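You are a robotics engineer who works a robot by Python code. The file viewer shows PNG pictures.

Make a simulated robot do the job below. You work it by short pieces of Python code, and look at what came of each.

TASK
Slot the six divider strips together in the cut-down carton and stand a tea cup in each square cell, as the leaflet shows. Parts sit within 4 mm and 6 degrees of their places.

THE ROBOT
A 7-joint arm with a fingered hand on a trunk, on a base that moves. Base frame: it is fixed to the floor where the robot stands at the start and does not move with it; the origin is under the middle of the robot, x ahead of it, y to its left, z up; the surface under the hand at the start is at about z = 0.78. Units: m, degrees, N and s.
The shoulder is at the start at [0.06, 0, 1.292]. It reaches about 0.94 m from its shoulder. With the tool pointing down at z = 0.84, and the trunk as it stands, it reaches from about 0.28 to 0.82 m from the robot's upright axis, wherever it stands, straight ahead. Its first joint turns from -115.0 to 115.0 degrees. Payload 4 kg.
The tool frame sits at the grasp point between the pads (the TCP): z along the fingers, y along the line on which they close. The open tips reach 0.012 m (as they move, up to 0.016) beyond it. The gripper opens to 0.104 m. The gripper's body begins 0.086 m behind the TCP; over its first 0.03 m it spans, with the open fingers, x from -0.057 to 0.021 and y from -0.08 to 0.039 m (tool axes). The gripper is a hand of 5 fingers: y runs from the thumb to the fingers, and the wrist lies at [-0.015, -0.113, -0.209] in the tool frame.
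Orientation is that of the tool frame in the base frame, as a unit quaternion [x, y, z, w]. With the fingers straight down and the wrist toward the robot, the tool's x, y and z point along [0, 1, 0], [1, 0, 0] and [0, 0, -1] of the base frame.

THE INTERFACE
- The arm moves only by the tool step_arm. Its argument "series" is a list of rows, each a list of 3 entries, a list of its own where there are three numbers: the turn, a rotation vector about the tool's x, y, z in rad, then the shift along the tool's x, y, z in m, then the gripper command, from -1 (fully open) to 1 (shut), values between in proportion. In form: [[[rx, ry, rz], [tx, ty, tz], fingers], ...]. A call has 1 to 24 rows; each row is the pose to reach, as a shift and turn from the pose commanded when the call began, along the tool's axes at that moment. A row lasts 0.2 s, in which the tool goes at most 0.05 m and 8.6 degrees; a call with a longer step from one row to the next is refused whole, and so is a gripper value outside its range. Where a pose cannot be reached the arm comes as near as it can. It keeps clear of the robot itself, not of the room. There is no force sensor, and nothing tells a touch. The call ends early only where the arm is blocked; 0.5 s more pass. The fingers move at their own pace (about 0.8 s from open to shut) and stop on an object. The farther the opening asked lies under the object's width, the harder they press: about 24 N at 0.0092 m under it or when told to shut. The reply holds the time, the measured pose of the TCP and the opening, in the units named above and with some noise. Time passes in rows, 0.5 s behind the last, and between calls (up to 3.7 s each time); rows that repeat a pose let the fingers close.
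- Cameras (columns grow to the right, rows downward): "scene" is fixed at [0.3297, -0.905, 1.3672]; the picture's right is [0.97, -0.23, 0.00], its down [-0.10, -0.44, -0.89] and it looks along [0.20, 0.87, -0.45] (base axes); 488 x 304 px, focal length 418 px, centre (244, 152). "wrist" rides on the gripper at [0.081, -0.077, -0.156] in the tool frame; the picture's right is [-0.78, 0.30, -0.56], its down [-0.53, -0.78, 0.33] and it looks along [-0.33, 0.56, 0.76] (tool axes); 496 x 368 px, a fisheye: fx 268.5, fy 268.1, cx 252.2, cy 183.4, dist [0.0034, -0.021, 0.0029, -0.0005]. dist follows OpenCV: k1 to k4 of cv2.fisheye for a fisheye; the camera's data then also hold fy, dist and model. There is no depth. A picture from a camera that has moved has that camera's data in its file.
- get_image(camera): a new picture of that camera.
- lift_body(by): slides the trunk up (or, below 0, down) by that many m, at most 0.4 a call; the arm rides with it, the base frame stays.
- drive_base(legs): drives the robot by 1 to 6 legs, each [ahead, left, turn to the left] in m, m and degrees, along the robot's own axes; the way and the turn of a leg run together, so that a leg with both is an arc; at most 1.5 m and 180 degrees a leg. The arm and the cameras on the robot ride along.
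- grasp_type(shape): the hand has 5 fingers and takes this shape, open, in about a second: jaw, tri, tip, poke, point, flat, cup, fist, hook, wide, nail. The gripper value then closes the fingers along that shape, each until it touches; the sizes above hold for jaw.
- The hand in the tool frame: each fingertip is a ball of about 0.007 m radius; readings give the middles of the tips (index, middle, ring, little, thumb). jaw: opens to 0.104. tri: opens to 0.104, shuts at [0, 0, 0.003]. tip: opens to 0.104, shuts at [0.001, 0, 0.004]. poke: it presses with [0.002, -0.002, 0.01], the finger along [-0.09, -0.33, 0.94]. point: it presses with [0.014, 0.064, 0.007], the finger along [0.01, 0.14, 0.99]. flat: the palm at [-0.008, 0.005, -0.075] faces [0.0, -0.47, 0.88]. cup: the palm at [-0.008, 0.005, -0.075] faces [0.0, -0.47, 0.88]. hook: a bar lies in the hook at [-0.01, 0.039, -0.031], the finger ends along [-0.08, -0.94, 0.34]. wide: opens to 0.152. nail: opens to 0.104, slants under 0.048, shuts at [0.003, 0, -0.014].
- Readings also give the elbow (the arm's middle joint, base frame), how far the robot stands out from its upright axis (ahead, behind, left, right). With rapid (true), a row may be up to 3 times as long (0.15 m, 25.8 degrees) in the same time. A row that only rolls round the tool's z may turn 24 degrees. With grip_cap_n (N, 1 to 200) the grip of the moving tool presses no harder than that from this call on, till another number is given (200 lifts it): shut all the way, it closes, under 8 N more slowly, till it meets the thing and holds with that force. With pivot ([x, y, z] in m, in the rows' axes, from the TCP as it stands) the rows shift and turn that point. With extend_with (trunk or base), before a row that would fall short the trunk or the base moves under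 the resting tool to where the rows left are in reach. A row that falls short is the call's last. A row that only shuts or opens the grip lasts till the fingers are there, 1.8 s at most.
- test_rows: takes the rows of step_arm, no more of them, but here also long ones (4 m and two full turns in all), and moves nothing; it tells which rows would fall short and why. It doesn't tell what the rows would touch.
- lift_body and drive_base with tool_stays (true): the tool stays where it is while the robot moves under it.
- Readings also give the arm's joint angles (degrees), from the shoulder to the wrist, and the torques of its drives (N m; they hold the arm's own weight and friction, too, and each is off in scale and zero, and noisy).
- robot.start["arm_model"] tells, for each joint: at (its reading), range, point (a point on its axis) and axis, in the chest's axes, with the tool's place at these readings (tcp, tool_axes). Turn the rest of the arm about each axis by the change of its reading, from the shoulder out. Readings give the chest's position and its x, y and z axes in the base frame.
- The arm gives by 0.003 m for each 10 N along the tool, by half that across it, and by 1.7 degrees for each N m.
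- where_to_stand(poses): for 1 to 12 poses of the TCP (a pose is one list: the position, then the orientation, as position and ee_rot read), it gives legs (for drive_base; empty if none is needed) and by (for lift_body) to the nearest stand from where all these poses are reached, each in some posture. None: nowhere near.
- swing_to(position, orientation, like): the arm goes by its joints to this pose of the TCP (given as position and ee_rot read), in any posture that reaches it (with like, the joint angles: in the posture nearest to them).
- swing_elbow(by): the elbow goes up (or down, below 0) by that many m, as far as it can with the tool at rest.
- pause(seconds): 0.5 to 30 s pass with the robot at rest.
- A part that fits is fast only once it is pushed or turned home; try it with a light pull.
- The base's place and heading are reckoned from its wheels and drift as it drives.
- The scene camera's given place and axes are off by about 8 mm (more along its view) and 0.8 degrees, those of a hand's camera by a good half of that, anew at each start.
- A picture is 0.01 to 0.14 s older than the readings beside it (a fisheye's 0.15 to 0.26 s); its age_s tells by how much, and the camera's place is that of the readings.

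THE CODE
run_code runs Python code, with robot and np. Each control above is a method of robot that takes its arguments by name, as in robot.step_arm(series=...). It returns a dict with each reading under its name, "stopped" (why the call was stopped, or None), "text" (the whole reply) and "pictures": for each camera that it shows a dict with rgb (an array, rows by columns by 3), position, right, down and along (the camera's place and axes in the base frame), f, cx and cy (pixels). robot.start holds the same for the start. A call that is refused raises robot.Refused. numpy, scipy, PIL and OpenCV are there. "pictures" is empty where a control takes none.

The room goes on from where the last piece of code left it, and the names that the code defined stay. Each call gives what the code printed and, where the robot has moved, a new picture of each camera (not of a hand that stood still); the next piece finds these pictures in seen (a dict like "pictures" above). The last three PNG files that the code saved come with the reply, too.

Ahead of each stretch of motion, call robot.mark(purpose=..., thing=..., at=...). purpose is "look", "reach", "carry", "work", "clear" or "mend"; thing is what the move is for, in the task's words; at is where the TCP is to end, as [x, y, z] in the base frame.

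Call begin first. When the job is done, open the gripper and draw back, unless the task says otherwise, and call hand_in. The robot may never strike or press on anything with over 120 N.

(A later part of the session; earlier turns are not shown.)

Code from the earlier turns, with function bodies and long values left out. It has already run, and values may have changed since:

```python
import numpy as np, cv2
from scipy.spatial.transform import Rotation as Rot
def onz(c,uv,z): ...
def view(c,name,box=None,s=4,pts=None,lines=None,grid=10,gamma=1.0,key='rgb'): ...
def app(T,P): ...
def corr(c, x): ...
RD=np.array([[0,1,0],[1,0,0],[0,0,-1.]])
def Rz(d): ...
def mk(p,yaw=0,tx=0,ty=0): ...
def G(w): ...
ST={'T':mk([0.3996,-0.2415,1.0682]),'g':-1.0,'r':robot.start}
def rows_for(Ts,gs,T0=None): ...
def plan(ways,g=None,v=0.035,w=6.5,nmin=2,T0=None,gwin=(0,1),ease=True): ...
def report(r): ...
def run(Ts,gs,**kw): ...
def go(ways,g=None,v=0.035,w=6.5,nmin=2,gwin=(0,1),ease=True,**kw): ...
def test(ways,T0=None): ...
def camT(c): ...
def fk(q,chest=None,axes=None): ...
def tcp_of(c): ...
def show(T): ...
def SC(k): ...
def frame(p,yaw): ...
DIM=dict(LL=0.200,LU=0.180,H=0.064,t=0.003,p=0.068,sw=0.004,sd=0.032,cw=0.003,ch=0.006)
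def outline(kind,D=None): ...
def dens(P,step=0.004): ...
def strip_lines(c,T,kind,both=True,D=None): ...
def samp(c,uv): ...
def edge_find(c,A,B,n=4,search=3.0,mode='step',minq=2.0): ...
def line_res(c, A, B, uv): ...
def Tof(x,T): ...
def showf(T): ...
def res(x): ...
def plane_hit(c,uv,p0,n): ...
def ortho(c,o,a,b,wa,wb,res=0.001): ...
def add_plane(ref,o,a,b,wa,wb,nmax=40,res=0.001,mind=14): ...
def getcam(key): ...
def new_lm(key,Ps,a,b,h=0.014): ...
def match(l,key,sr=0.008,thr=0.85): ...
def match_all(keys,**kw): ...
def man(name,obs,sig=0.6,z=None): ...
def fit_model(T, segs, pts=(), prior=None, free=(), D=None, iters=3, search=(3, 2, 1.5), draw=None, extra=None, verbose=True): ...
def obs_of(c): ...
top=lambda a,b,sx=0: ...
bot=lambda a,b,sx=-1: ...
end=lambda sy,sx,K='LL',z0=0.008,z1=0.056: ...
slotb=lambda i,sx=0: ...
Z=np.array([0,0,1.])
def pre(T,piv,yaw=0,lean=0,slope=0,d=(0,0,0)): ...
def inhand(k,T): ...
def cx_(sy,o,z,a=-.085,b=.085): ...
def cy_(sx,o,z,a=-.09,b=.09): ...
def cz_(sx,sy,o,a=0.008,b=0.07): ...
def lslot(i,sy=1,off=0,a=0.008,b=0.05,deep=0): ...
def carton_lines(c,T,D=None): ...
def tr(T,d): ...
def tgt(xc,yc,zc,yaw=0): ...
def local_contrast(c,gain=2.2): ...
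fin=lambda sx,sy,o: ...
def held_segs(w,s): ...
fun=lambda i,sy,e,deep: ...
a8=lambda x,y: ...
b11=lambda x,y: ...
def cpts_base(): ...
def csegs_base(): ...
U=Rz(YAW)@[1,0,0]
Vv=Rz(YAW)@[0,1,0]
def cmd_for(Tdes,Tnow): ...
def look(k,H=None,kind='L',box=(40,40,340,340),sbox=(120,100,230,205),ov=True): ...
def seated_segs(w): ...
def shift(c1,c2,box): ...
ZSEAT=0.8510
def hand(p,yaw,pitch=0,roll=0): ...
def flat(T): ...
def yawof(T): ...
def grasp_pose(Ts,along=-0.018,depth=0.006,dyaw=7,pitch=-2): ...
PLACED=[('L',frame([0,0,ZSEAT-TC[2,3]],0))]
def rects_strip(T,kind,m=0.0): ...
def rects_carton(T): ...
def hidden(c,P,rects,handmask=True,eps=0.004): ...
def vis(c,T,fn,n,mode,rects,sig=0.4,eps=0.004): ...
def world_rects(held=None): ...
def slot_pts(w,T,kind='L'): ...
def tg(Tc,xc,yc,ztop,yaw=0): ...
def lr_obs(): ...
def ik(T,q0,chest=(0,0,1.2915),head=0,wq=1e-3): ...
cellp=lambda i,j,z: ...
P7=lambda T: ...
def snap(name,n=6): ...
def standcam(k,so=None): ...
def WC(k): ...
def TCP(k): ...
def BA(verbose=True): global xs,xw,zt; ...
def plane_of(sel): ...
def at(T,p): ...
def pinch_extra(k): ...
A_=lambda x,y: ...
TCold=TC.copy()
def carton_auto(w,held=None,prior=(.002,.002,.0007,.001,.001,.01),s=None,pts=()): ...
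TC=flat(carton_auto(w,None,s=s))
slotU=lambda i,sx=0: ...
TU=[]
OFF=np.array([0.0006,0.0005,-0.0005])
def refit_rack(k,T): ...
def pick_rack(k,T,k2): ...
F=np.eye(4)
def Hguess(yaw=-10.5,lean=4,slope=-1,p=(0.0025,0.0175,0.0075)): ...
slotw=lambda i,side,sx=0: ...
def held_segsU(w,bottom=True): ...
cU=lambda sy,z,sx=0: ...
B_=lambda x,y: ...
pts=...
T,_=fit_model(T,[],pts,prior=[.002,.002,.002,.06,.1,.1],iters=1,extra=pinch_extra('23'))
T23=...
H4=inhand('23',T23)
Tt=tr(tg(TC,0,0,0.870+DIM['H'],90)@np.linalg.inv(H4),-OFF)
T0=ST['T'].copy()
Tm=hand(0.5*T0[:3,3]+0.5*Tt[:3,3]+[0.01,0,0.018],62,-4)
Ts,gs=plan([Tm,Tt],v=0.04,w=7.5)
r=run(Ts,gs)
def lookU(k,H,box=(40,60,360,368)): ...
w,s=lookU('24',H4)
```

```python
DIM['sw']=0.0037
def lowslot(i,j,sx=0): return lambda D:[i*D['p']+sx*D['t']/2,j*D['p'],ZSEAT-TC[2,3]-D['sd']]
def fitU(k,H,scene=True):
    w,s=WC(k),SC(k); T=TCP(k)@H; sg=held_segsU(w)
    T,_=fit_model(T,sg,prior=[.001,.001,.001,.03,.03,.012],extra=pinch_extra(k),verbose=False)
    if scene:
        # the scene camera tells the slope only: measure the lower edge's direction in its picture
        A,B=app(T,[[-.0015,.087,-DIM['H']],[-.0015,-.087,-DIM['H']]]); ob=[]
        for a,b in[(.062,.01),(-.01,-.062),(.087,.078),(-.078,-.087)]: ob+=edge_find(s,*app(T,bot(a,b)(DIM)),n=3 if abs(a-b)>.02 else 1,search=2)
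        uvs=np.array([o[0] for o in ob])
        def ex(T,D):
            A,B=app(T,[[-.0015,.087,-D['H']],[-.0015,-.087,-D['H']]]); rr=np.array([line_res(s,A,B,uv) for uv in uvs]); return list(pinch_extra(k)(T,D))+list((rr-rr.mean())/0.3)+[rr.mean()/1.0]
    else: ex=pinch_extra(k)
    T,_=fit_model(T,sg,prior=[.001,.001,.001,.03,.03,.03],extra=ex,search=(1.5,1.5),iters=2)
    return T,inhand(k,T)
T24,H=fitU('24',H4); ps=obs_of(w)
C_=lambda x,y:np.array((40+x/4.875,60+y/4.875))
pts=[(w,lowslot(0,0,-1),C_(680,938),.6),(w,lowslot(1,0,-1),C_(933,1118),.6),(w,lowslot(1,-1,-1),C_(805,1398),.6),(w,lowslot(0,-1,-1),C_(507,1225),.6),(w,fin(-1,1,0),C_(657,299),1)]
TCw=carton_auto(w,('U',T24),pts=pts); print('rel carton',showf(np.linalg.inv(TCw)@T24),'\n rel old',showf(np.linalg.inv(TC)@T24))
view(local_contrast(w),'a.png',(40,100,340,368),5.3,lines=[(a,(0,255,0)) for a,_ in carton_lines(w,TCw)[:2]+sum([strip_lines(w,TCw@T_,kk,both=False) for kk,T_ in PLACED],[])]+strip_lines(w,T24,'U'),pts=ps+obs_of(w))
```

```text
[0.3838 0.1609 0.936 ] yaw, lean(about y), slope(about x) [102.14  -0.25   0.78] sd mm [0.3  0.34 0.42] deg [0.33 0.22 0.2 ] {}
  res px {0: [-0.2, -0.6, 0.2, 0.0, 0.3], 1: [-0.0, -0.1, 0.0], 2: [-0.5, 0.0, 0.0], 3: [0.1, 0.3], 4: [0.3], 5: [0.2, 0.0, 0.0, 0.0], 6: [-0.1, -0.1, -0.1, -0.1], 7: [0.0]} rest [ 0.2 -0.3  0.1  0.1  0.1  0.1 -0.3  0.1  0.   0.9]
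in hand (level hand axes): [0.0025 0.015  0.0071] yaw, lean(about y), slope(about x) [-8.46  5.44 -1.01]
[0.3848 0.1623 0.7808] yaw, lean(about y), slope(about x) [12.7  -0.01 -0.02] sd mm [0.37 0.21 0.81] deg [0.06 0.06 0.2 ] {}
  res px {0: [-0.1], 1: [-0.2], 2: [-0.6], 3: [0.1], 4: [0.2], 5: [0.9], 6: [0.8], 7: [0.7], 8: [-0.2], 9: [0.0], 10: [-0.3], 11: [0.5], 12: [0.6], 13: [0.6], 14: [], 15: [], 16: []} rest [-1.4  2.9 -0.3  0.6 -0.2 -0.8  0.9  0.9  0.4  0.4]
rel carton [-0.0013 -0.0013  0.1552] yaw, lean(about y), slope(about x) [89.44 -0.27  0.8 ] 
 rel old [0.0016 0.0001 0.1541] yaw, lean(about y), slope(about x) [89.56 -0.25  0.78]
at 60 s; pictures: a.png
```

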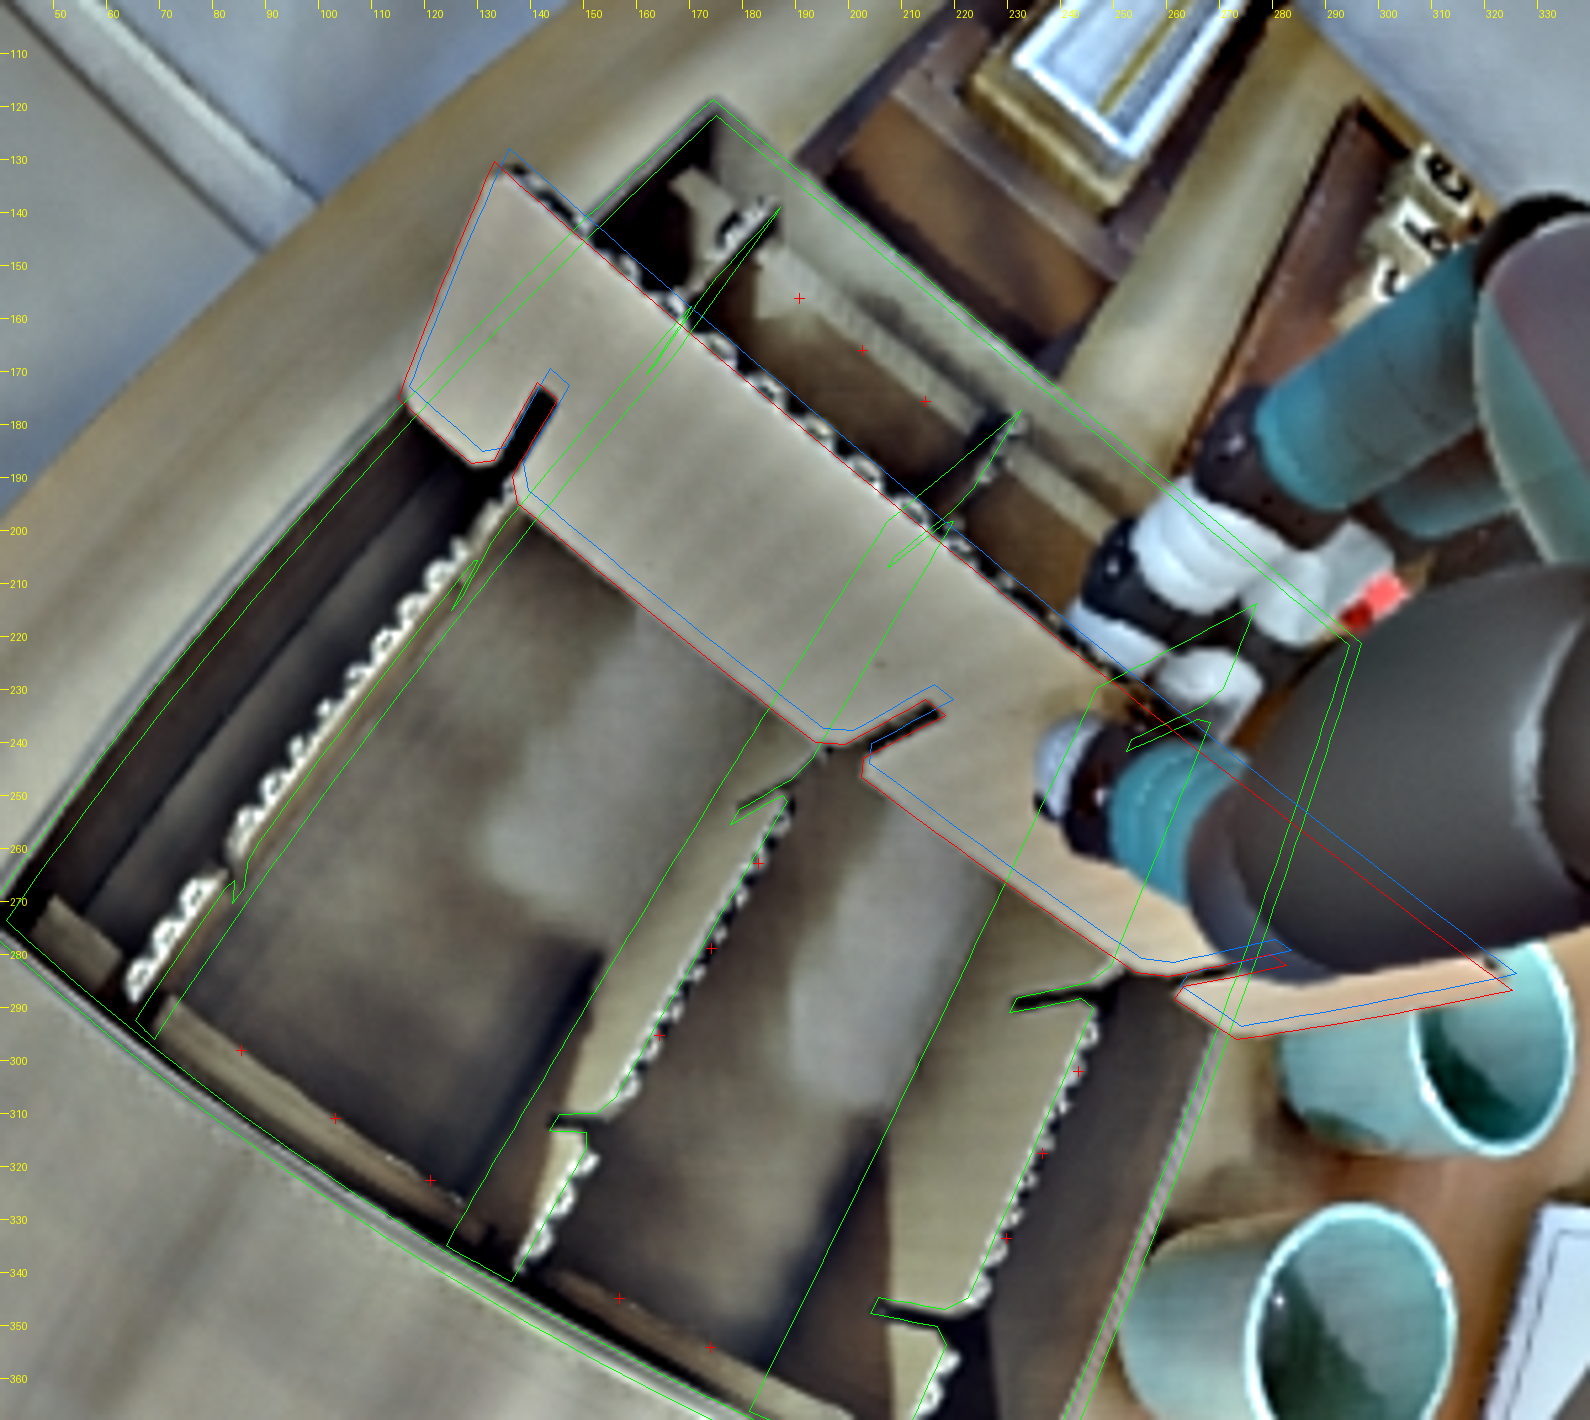

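```python
def lat(w,Tc,x,y0,y1,z,mode,n=3,search=4):
    A,B=app(Tc,[[x,y0,0],[x,y1,0]]); A[2]=B[2]=z
    return [round(float(app(np.linalg.inv(Tc),onz(w,uv,z))[0][0]*1000),1) for uv,t,q in edge_find(w,A,B,n=n,search=search,mode=mode)]
Tc=flat(TCw); p=DIM['p']
for z in (0.851,0.849):
    print('z',z,[lat(w,Tc,i*p,-0.062,-0.01,z,'tex') for i in(-1,0,1)])
print('rim',lat(w,Tc,-0.0938,-0.07,-0.01,0.857,'bright'),lat(w,Tc,0.0938,-0.07,-0.01,0.857,'bright'))
for k in ['20','13']:
    ww=WC(k); Tk=TC if k=='20' else TCold
    print(k,[lat(ww,Tk,i*p,0.062,0.01,0.851,'tex') for i in(-1,0,1)])
S_=lambda i:app(np.linalg.inv(Tc)@T24,[0,-i*p,-DIM['H']])[0]*1000
print('U slot mouths in carton frame',S_(-1),S_(0),S_(1))
```

```text
z 0.851 [[-73.3, -73.3, -73.2], [-0.4, -0.2, -0.5], [70.8, 70.8, 70.8]]
z 0.849 [[-73.4, -73.5, -73.5], [0.1, 0.2, -0.0], [71.9, 71.9, 71.9]]
rim [-96.3, -96.5, -96.3] [93.5, 94.1, 92.9]
20 [[-70.0, -70.2, -69.9], [2.5, 2.5, 2.1], [73.2, 73.5, 73.5]]
13 [[], [1.2, 1.2, 1.2], [72.2, 72.2, 72.1]]
U slot mouths in carton frame [-72.9962  -0.2154  90.6986] [-2.2061 -0.9037 89.7306] [68.5839 -1.592  88.7626]
at 60 s; pictures: none, as the robot has not moved
```

```python
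H4=H; DIM['p']=0.0711
Tc=flat(TCw)@frame([-0.0011,0,0],0)
Ta=cmd_for(tg(Tc,0,0,0.862+DIM['H'],90),T24); Tb=cmd_for(tg(Tc,0,0,0.833+DIM['H'],90),T24); print(show(Tb))
Ts,gs=plan([Ta,Tb],v=0.007,w=1.0); r=run(Ts,gs); print(r['fingertips'])
TC=Tc.copy()
for kind,Tr_ in PLACED: Tr_[2,3]=ZSEAT-TC[2,3]; Tr_[0,3]=np.sign(Tr_[0,3])*DIM['p']
w,s=lookU('25',H4,box=(20,70,350,368))
```

```text
[0.3971 0.1654 0.8914] yaw,pitch,roll [111.26  -5.43   0.02]
t 62.2 pos [0.398, 0.1632, 0.8911] err(base mm) [ 0.9 -2.2 -0.3] rot err(tool deg) [0.04 0.13 0.04] gap 0.0 stopped None
   q [-13.2, 79.5, 36.6, 83.1, 18.7, 21.4, -108.0] tau [-0.91, -19.28, 6.56, -1.44, 0.66, 0.15, 0.0] elbow [0.4158, -0.1778, 1.3569] chest z 1.2922
[[0.0065, 0.006, 0.0042], [-0.0109, 0.0034, 0.0046], [-0.0269, 0.002, -0.0005], [-0.043, 0.0016, -0.0118], [0.0002, -0.0074, 0.0023]]
w25 3; 
TCP [0.399  0.1653 0.8911] yaw,pitch,roll [111.13  -5.65   0.05] | cmd [0.3971 0.1654 0.8914] yaw,pitch,roll [111.26  -5.43   0.02]
rel carton (if unslipped) [ 0.0004 -0.0006  0.1177] yaw, lean(about y), slope(about x) [90.01 -0.14 -0.12]
at 62 s; pictures: scene, wrist, a.png, b.png, c.png
```

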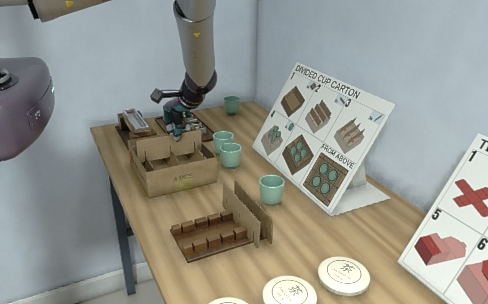

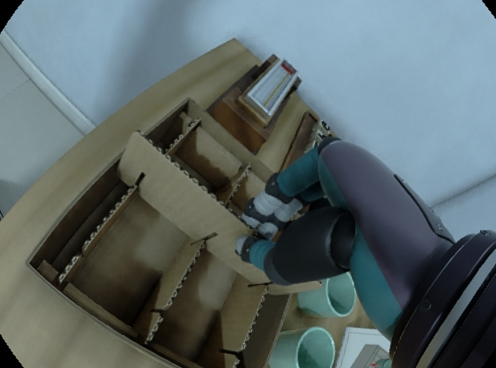

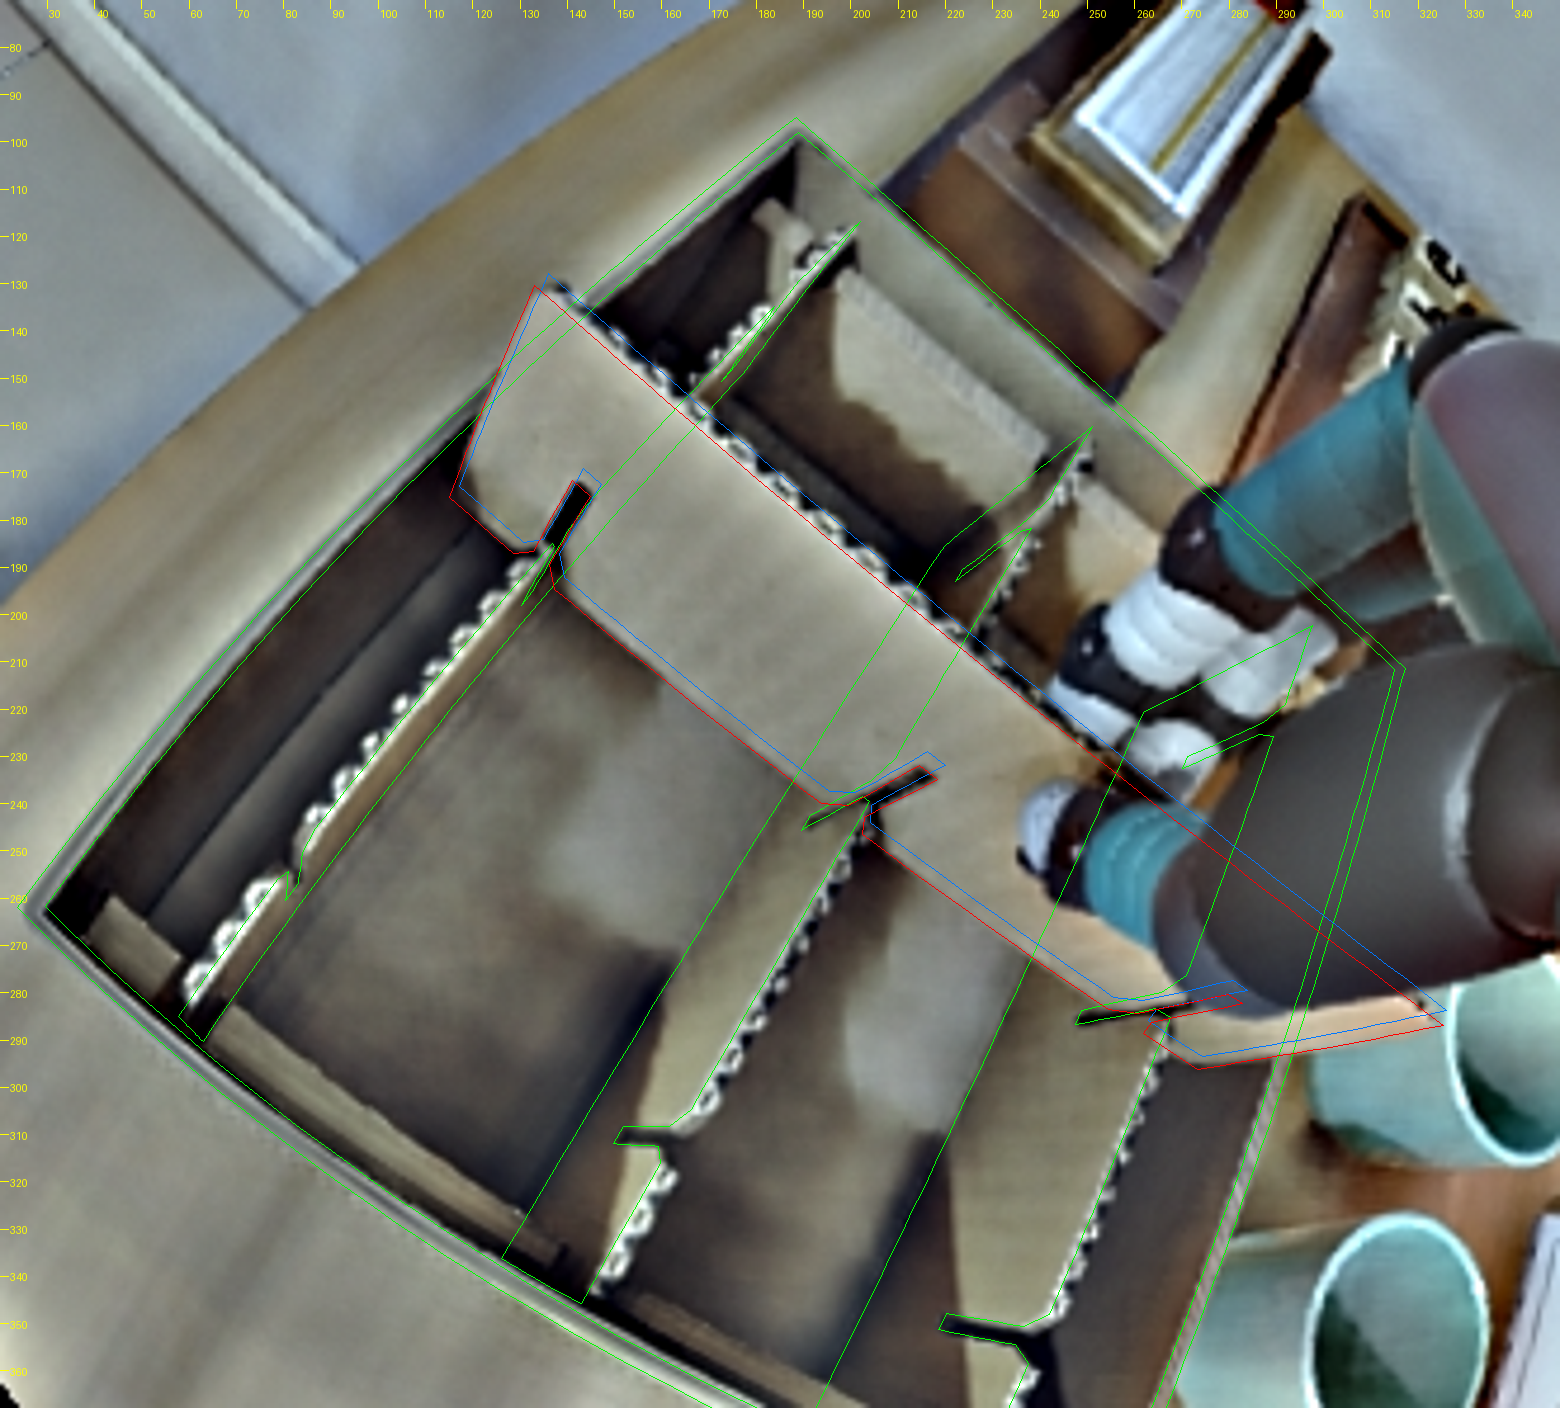

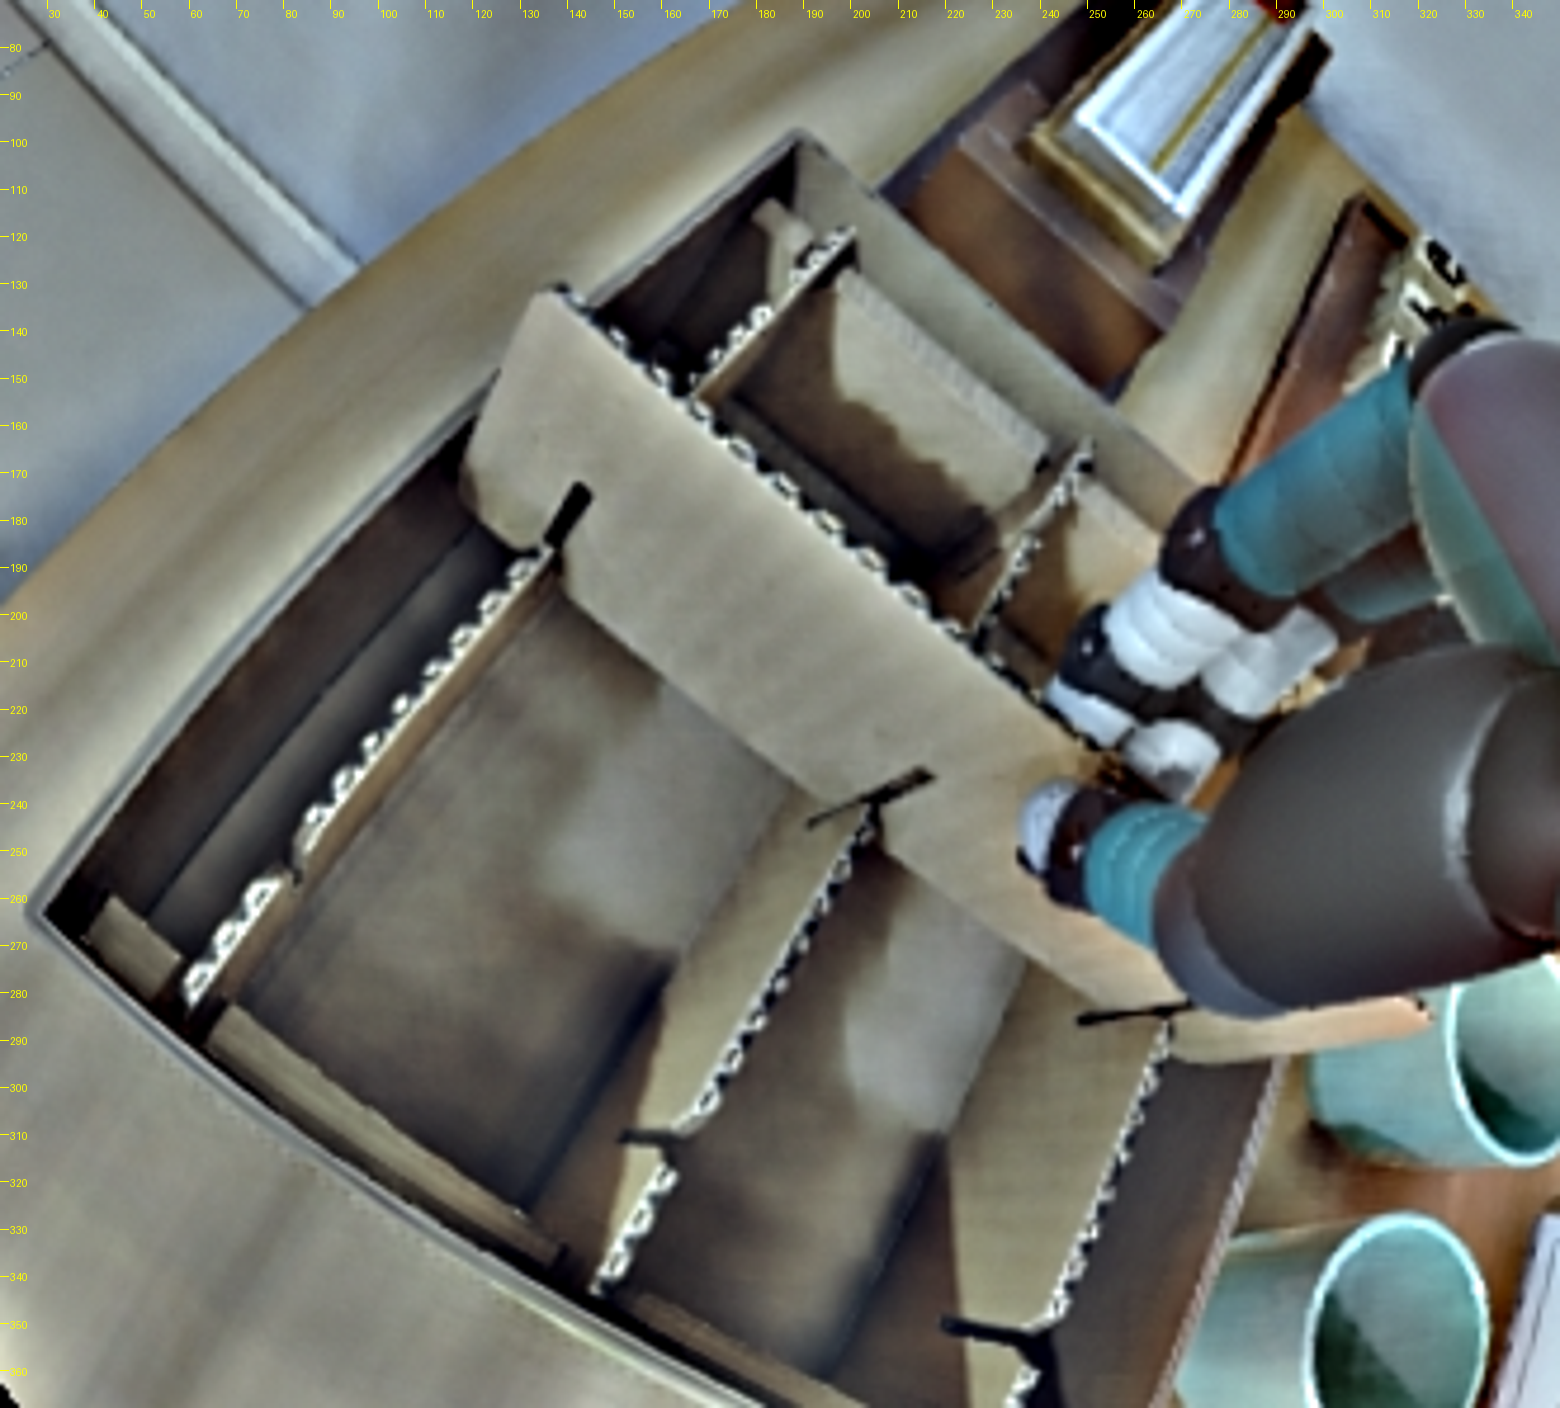

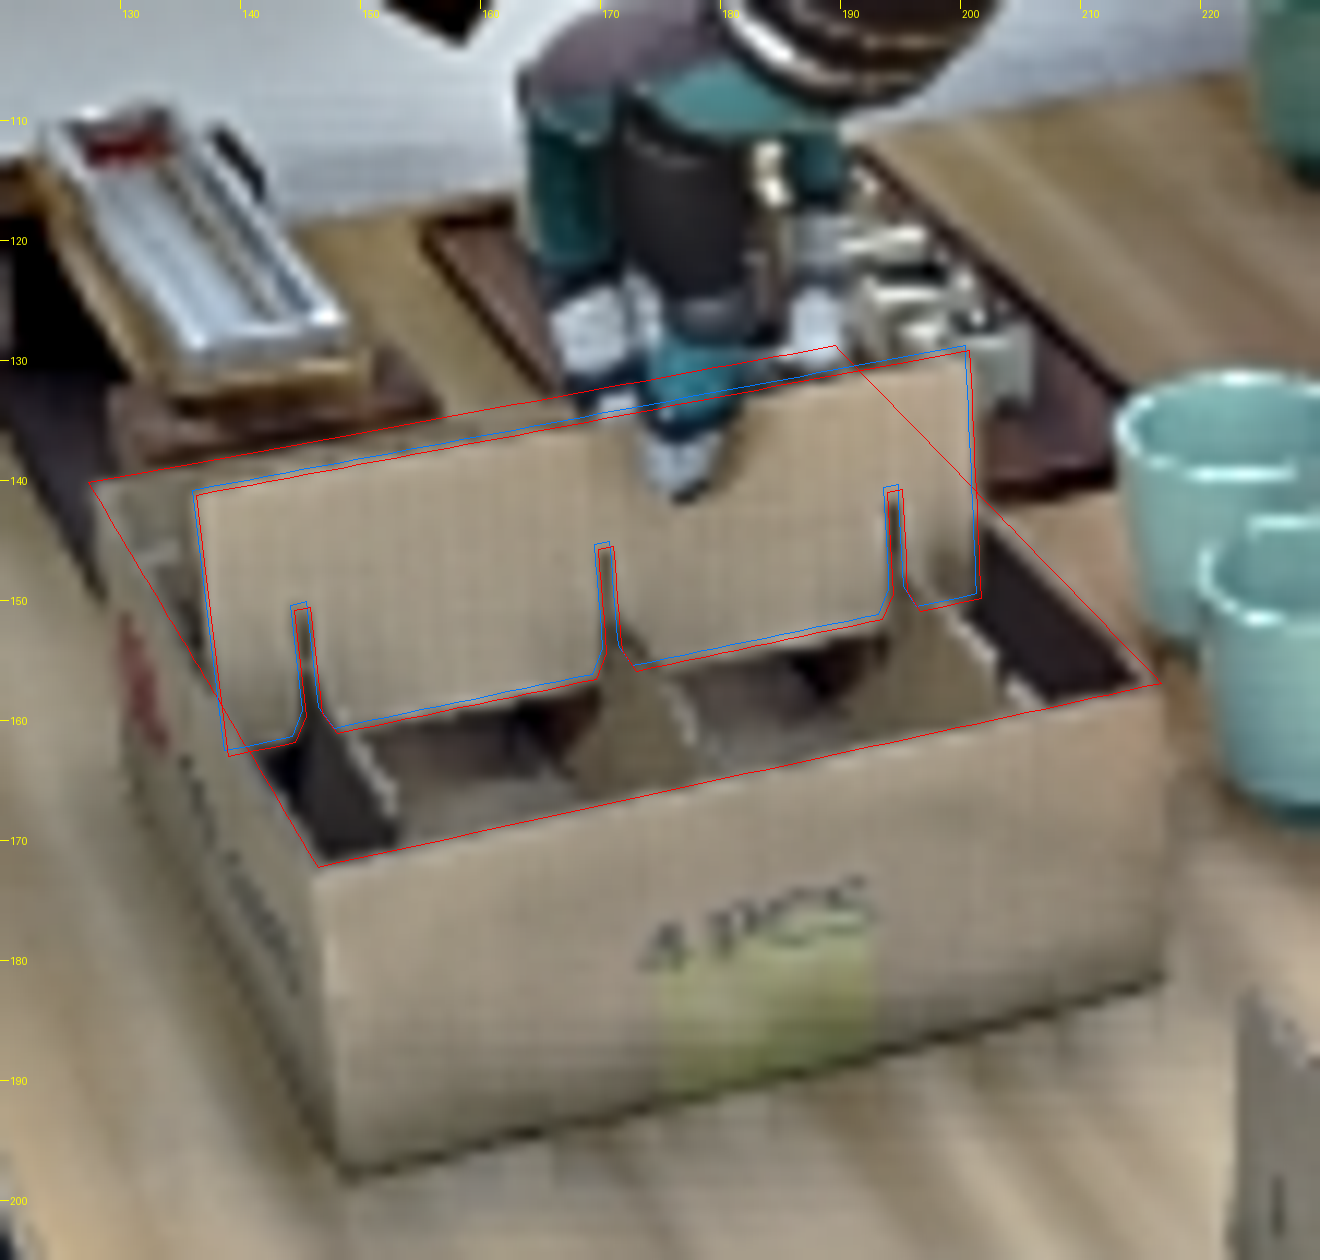

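```python
Tb=tr(ST['T'],-0.0315*Z)
r=go([Tb],v=0.009); print(r['fingertips'])
snap('26',2)
r=run([ST['T'].copy()],[G(0.0124)]); print(r['fingertips'])
PLACED.append(('U',frame([0,0,ZSEAT-TC[2,3]],90)))
w,s=lookU('27',None,box=(10,40,350,368))
```

```text
t 63.6 pos [0.3992, 0.165, 0.8586] err(base mm) [ 2.1 -0.4 -1.3] rot err(tool deg) [0.04 0.13 0.04] gap 0.0 stopped None
   q [-13.7, 84.3, 36.5, 79.6, 17.6, 20.9, -109.4] tau [-0.97, -19.26, 6.64, -1.29, 0.66, 0.18, 0.0] elbow [0.4202, -0.1771, 1.3269] chest z 1.2922
[[0.0065, 0.006, 0.0042], [-0.0109, 0.0034, 0.0046], [-0.0269, 0.002, -0.0005], [-0.043, 0.0016, -0.0118], [0.0002, -0.0074, 0.0023]]
t 64.6 pos [0.3992, 0.1651, 0.8588] err(base mm) [ 2.1 -0.3 -1.1] rot err(tool deg) [ 0.04  0.13 -0.07] gap 0.0121 stopped None
   q [-13.7, 84.3, 36.6, 79.6, 17.6, 20.9, -109.4] tau [-0.93, -19.75, 6.29, -1.22, 0.71, 0.26, 0.04] elbow [0.4202, -0.1771, 1.3269] chest z 1.2922
[[0.0058, 0.0131, 0.0041], [-0.0121, 0.0135, 0.004], [-0.0267, 0.0123, 0.0005], [-0.0431, 0.0142, -0.0113], [-0.0001, -0.0144, 0.0023]]
w27 1; 
TCP [0.3992 0.1665 0.8589] yaw,pitch,roll [111.16  -5.66   0.2 ] | cmd [0.3971 0.1654 0.8599] yaw,pitch,roll [111.26  -5.43   0.02]
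at 65 s; pictures: scene, wrist, a.png, b.png, c.png
```

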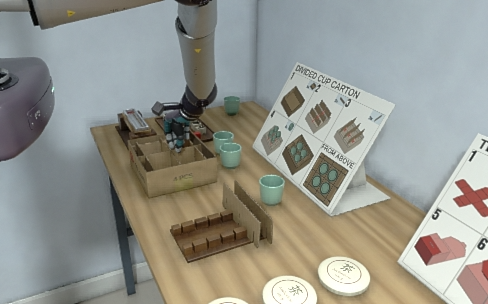

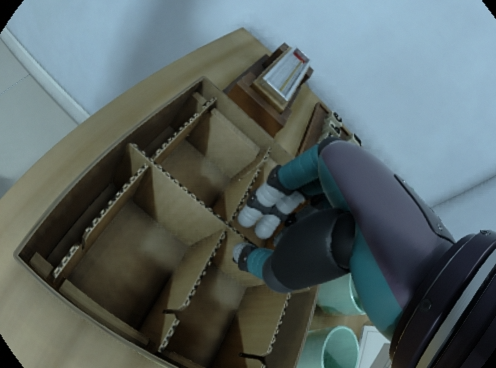

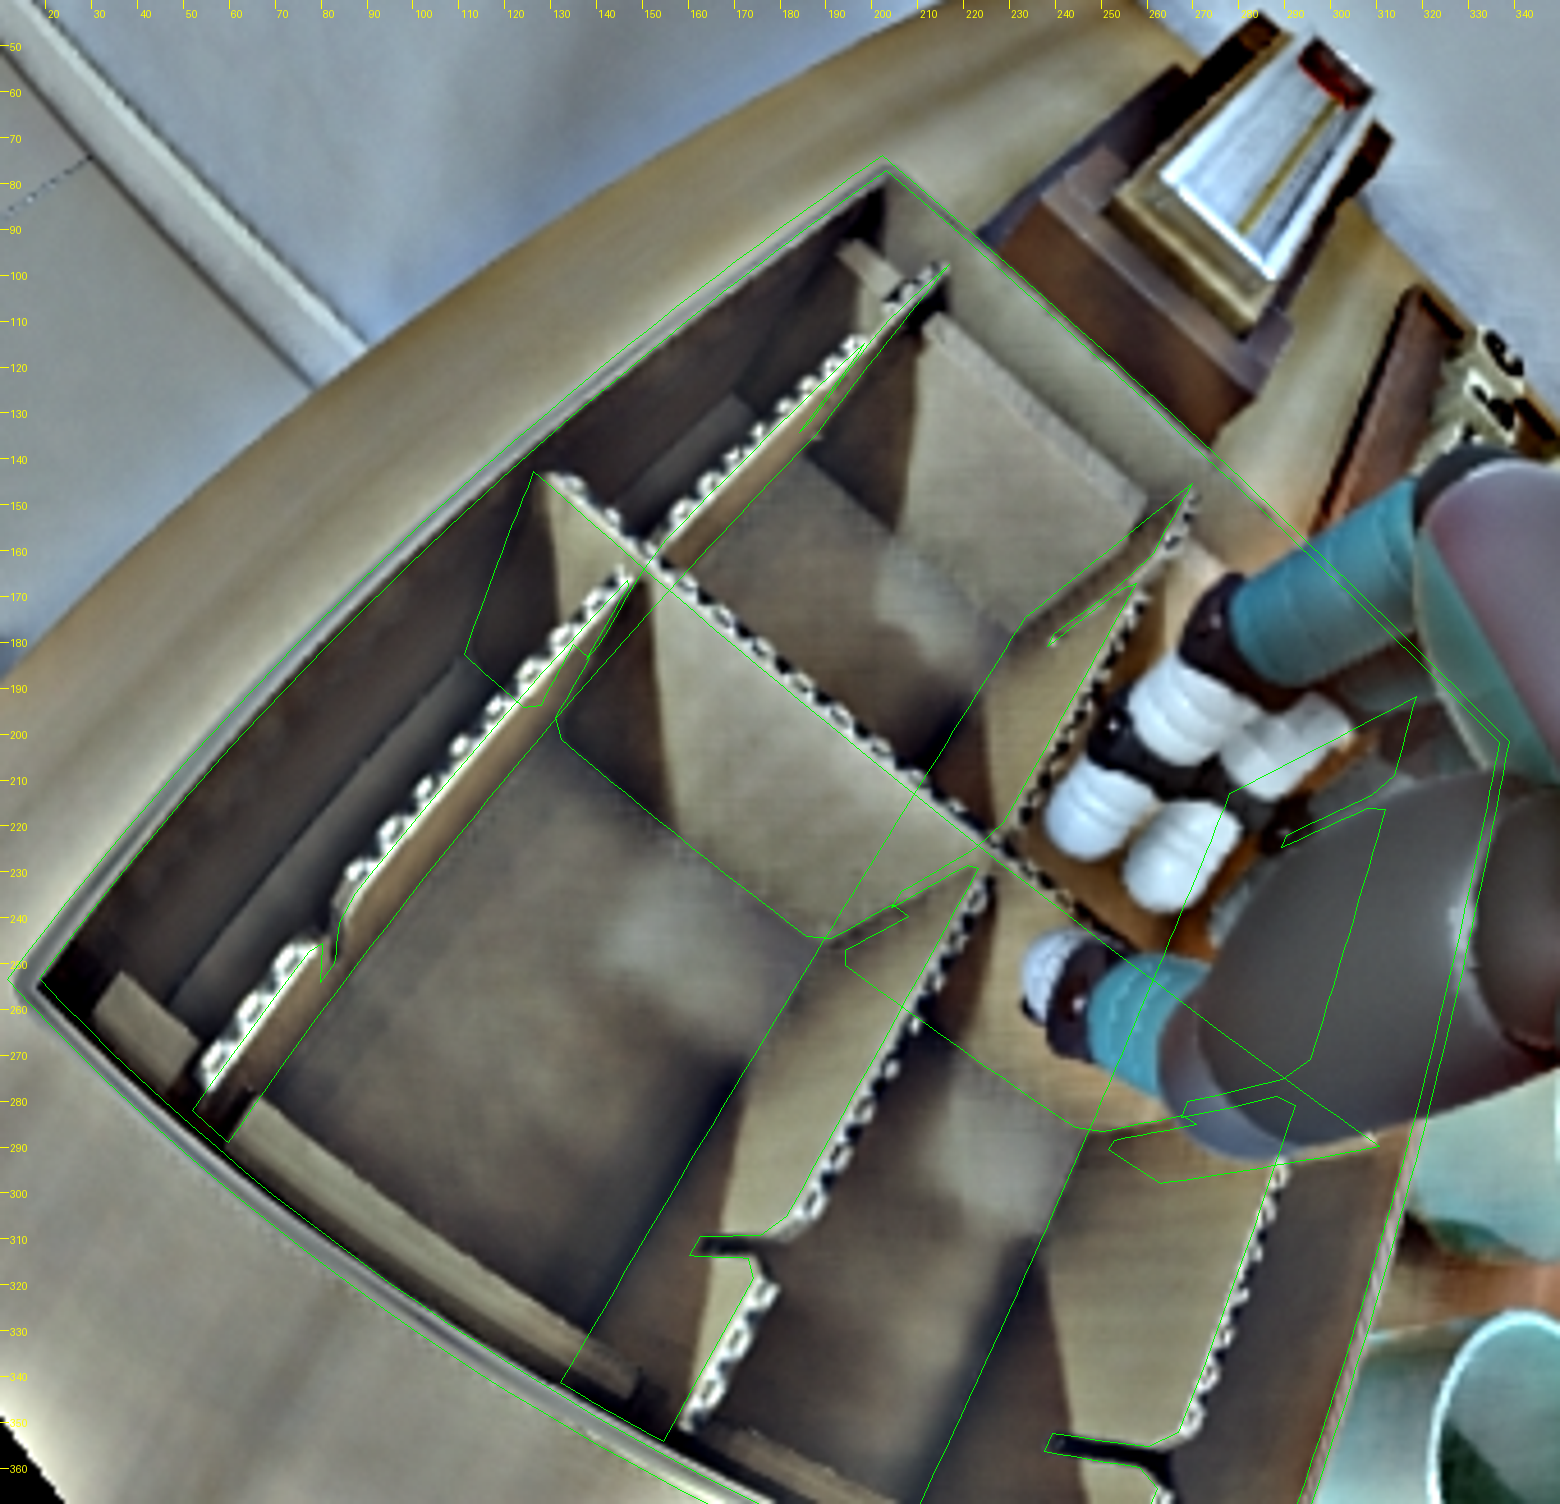

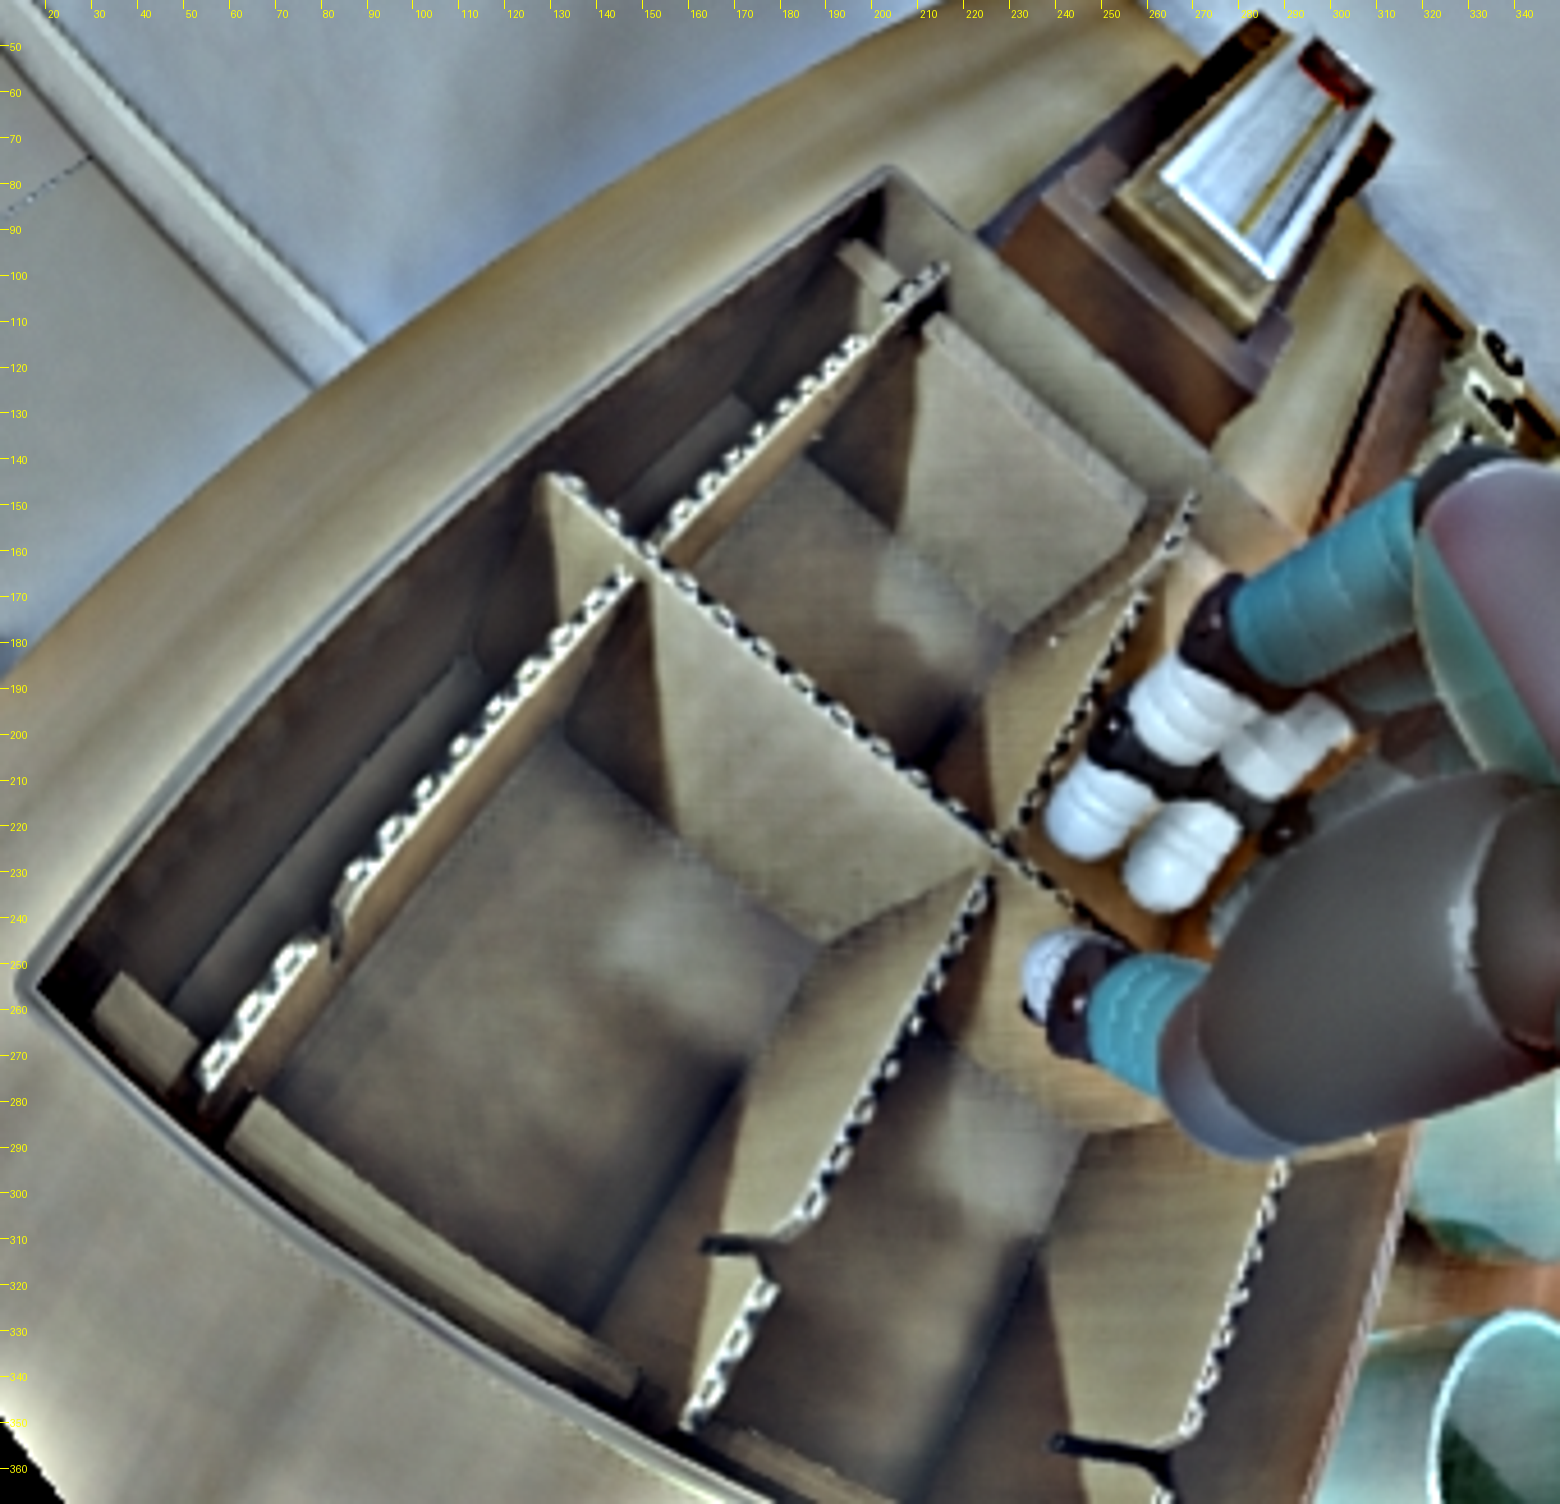

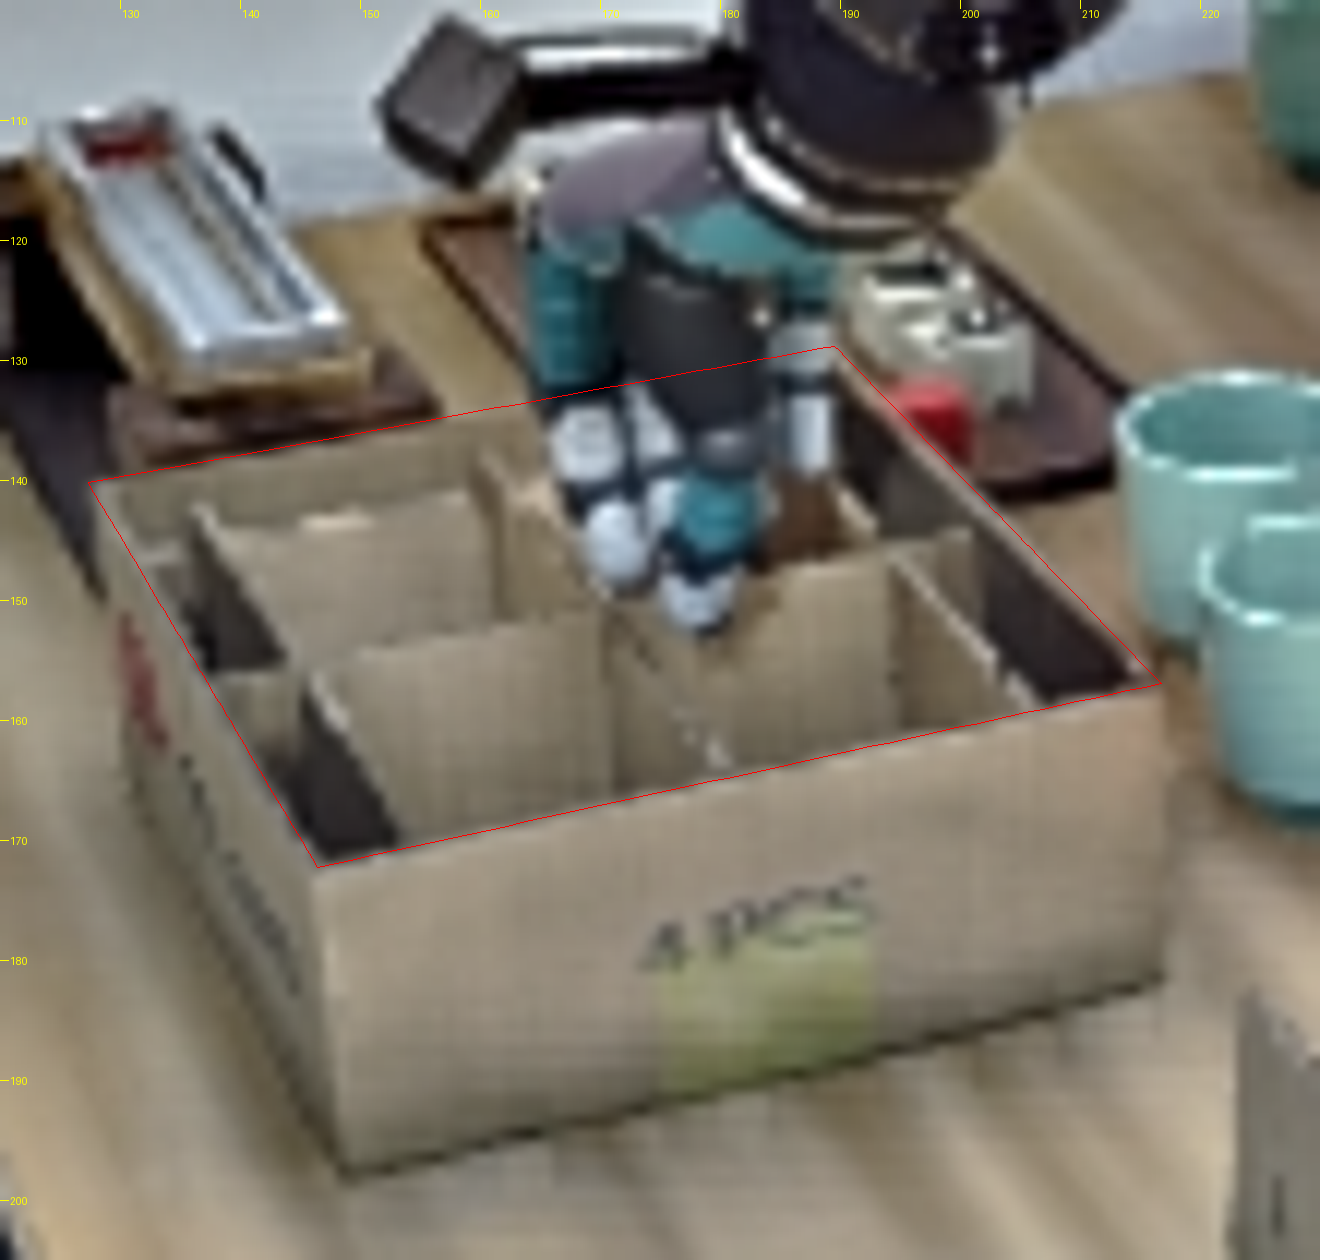

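```python
def to_rack(T,k,name):
    OFFr=np.array([0.001,-0.0015,-0.0003])
    Tg=hand(app(flat(T),[0.0003,-0.018,-0.0075])[0]-OFFr,yawof(T)+6,-4); T0=ST['T'].copy()
    robot.mark(purpose='reach',thing=name,at=[float(a) for a in Tg[:3,3]])
    r=go([tr(T0,0.03*Z),hand(0.5*T0[:3,3]+0.5*Tg[:3,3]+0.06*Z,66,-4.5),tr(Tg,0.035*Z)],v=0.042,w=7.8); print(r['fingertips'])
    w,s=snap(k); match_all(['w'+k]); BA(False); w,s=WC(k),SC(k); print(show(TCP(k)),'|',show(ST['T']))
    T2,_=fit_model(T,[(w,top(.085,.0),5,'tex'),(w,end(1,-1,'LU',z1=.05),3,'step'),(w,slotw(0,-1),2,'dark',.5),(w,slotw(-1,-1),2,'dark',.5),(w,bot(.087,.078),1,'step'),(w,bot(-.078,-.087),1,'step'),(w,end(-1,-1,'LU',z0=.045,z1=.06),1,'step')],prior=[.003,.002,.0007,.002,.04,.01],search=(4,2,1.5))
    view(local_contrast(w,1.5),'a.png',(80,100,340,330),6,lines=strip_lines(w,T2,'U')); view(local_contrast(s,1.5),'b.png',(190,150,300,270),10,lines=strip_lines(s,T2,'U'))
    return T2
TU[1]=to_rack(tr(TU[1],0.001*U),'28','second crossing divider strip')
```

```text
t 69.2 pos [0.5145, -0.1549, 0.8823] err(base mm) [ 0.8 -1.6 -0.3] rot err(tool deg) [ 0.44  0.17 -0.15] gap 0.013 stopped None
   q [42.8, 92.2, 51.8, 114.0, 18.8, -45.8, -87.4] tau [-1.3, -15.14, 7.57, 2.16, -0.21, -0.2, 0.07] elbow [0.3348, -0.4928, 1.2768] chest z 1.2907
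[[0.0058, 0.0131, 0.0041], [-0.0121, 0.0135, 0.004], [-0.0274, 0.0138, -0.0004], [-0.0429, 0.0157, -0.0118], [-0.0001, -0.0144, 0.0023]]
w28 66; 
[ 0.5138 -0.1539  0.8821] yaw,pitch,roll [18.53 -3.65  0.08] | [ 0.5137 -0.1533  0.8826] yaw,pitch,roll [18.49 -4.    0.  ]
[ 0.5137 -0.1366  0.8542] yaw, lean(about y), slope(about x) [12.66  4.02 -0.  ] sd mm [0.39 0.25 0.66] deg [0.11 0.46 0.21] {}
  res px {0: [-0.3, 0.2, 0.1, 0.1, -0.2], 1: [-0.1, -0.1, -0.2], 2: [0.5, 0.6], 3: [0.0, 0.1], 4: [0.3], 5: [0.0], 6: [-0.1]} rest []
at 69 s; pictures: scene, wrist, a.png, b.png
```

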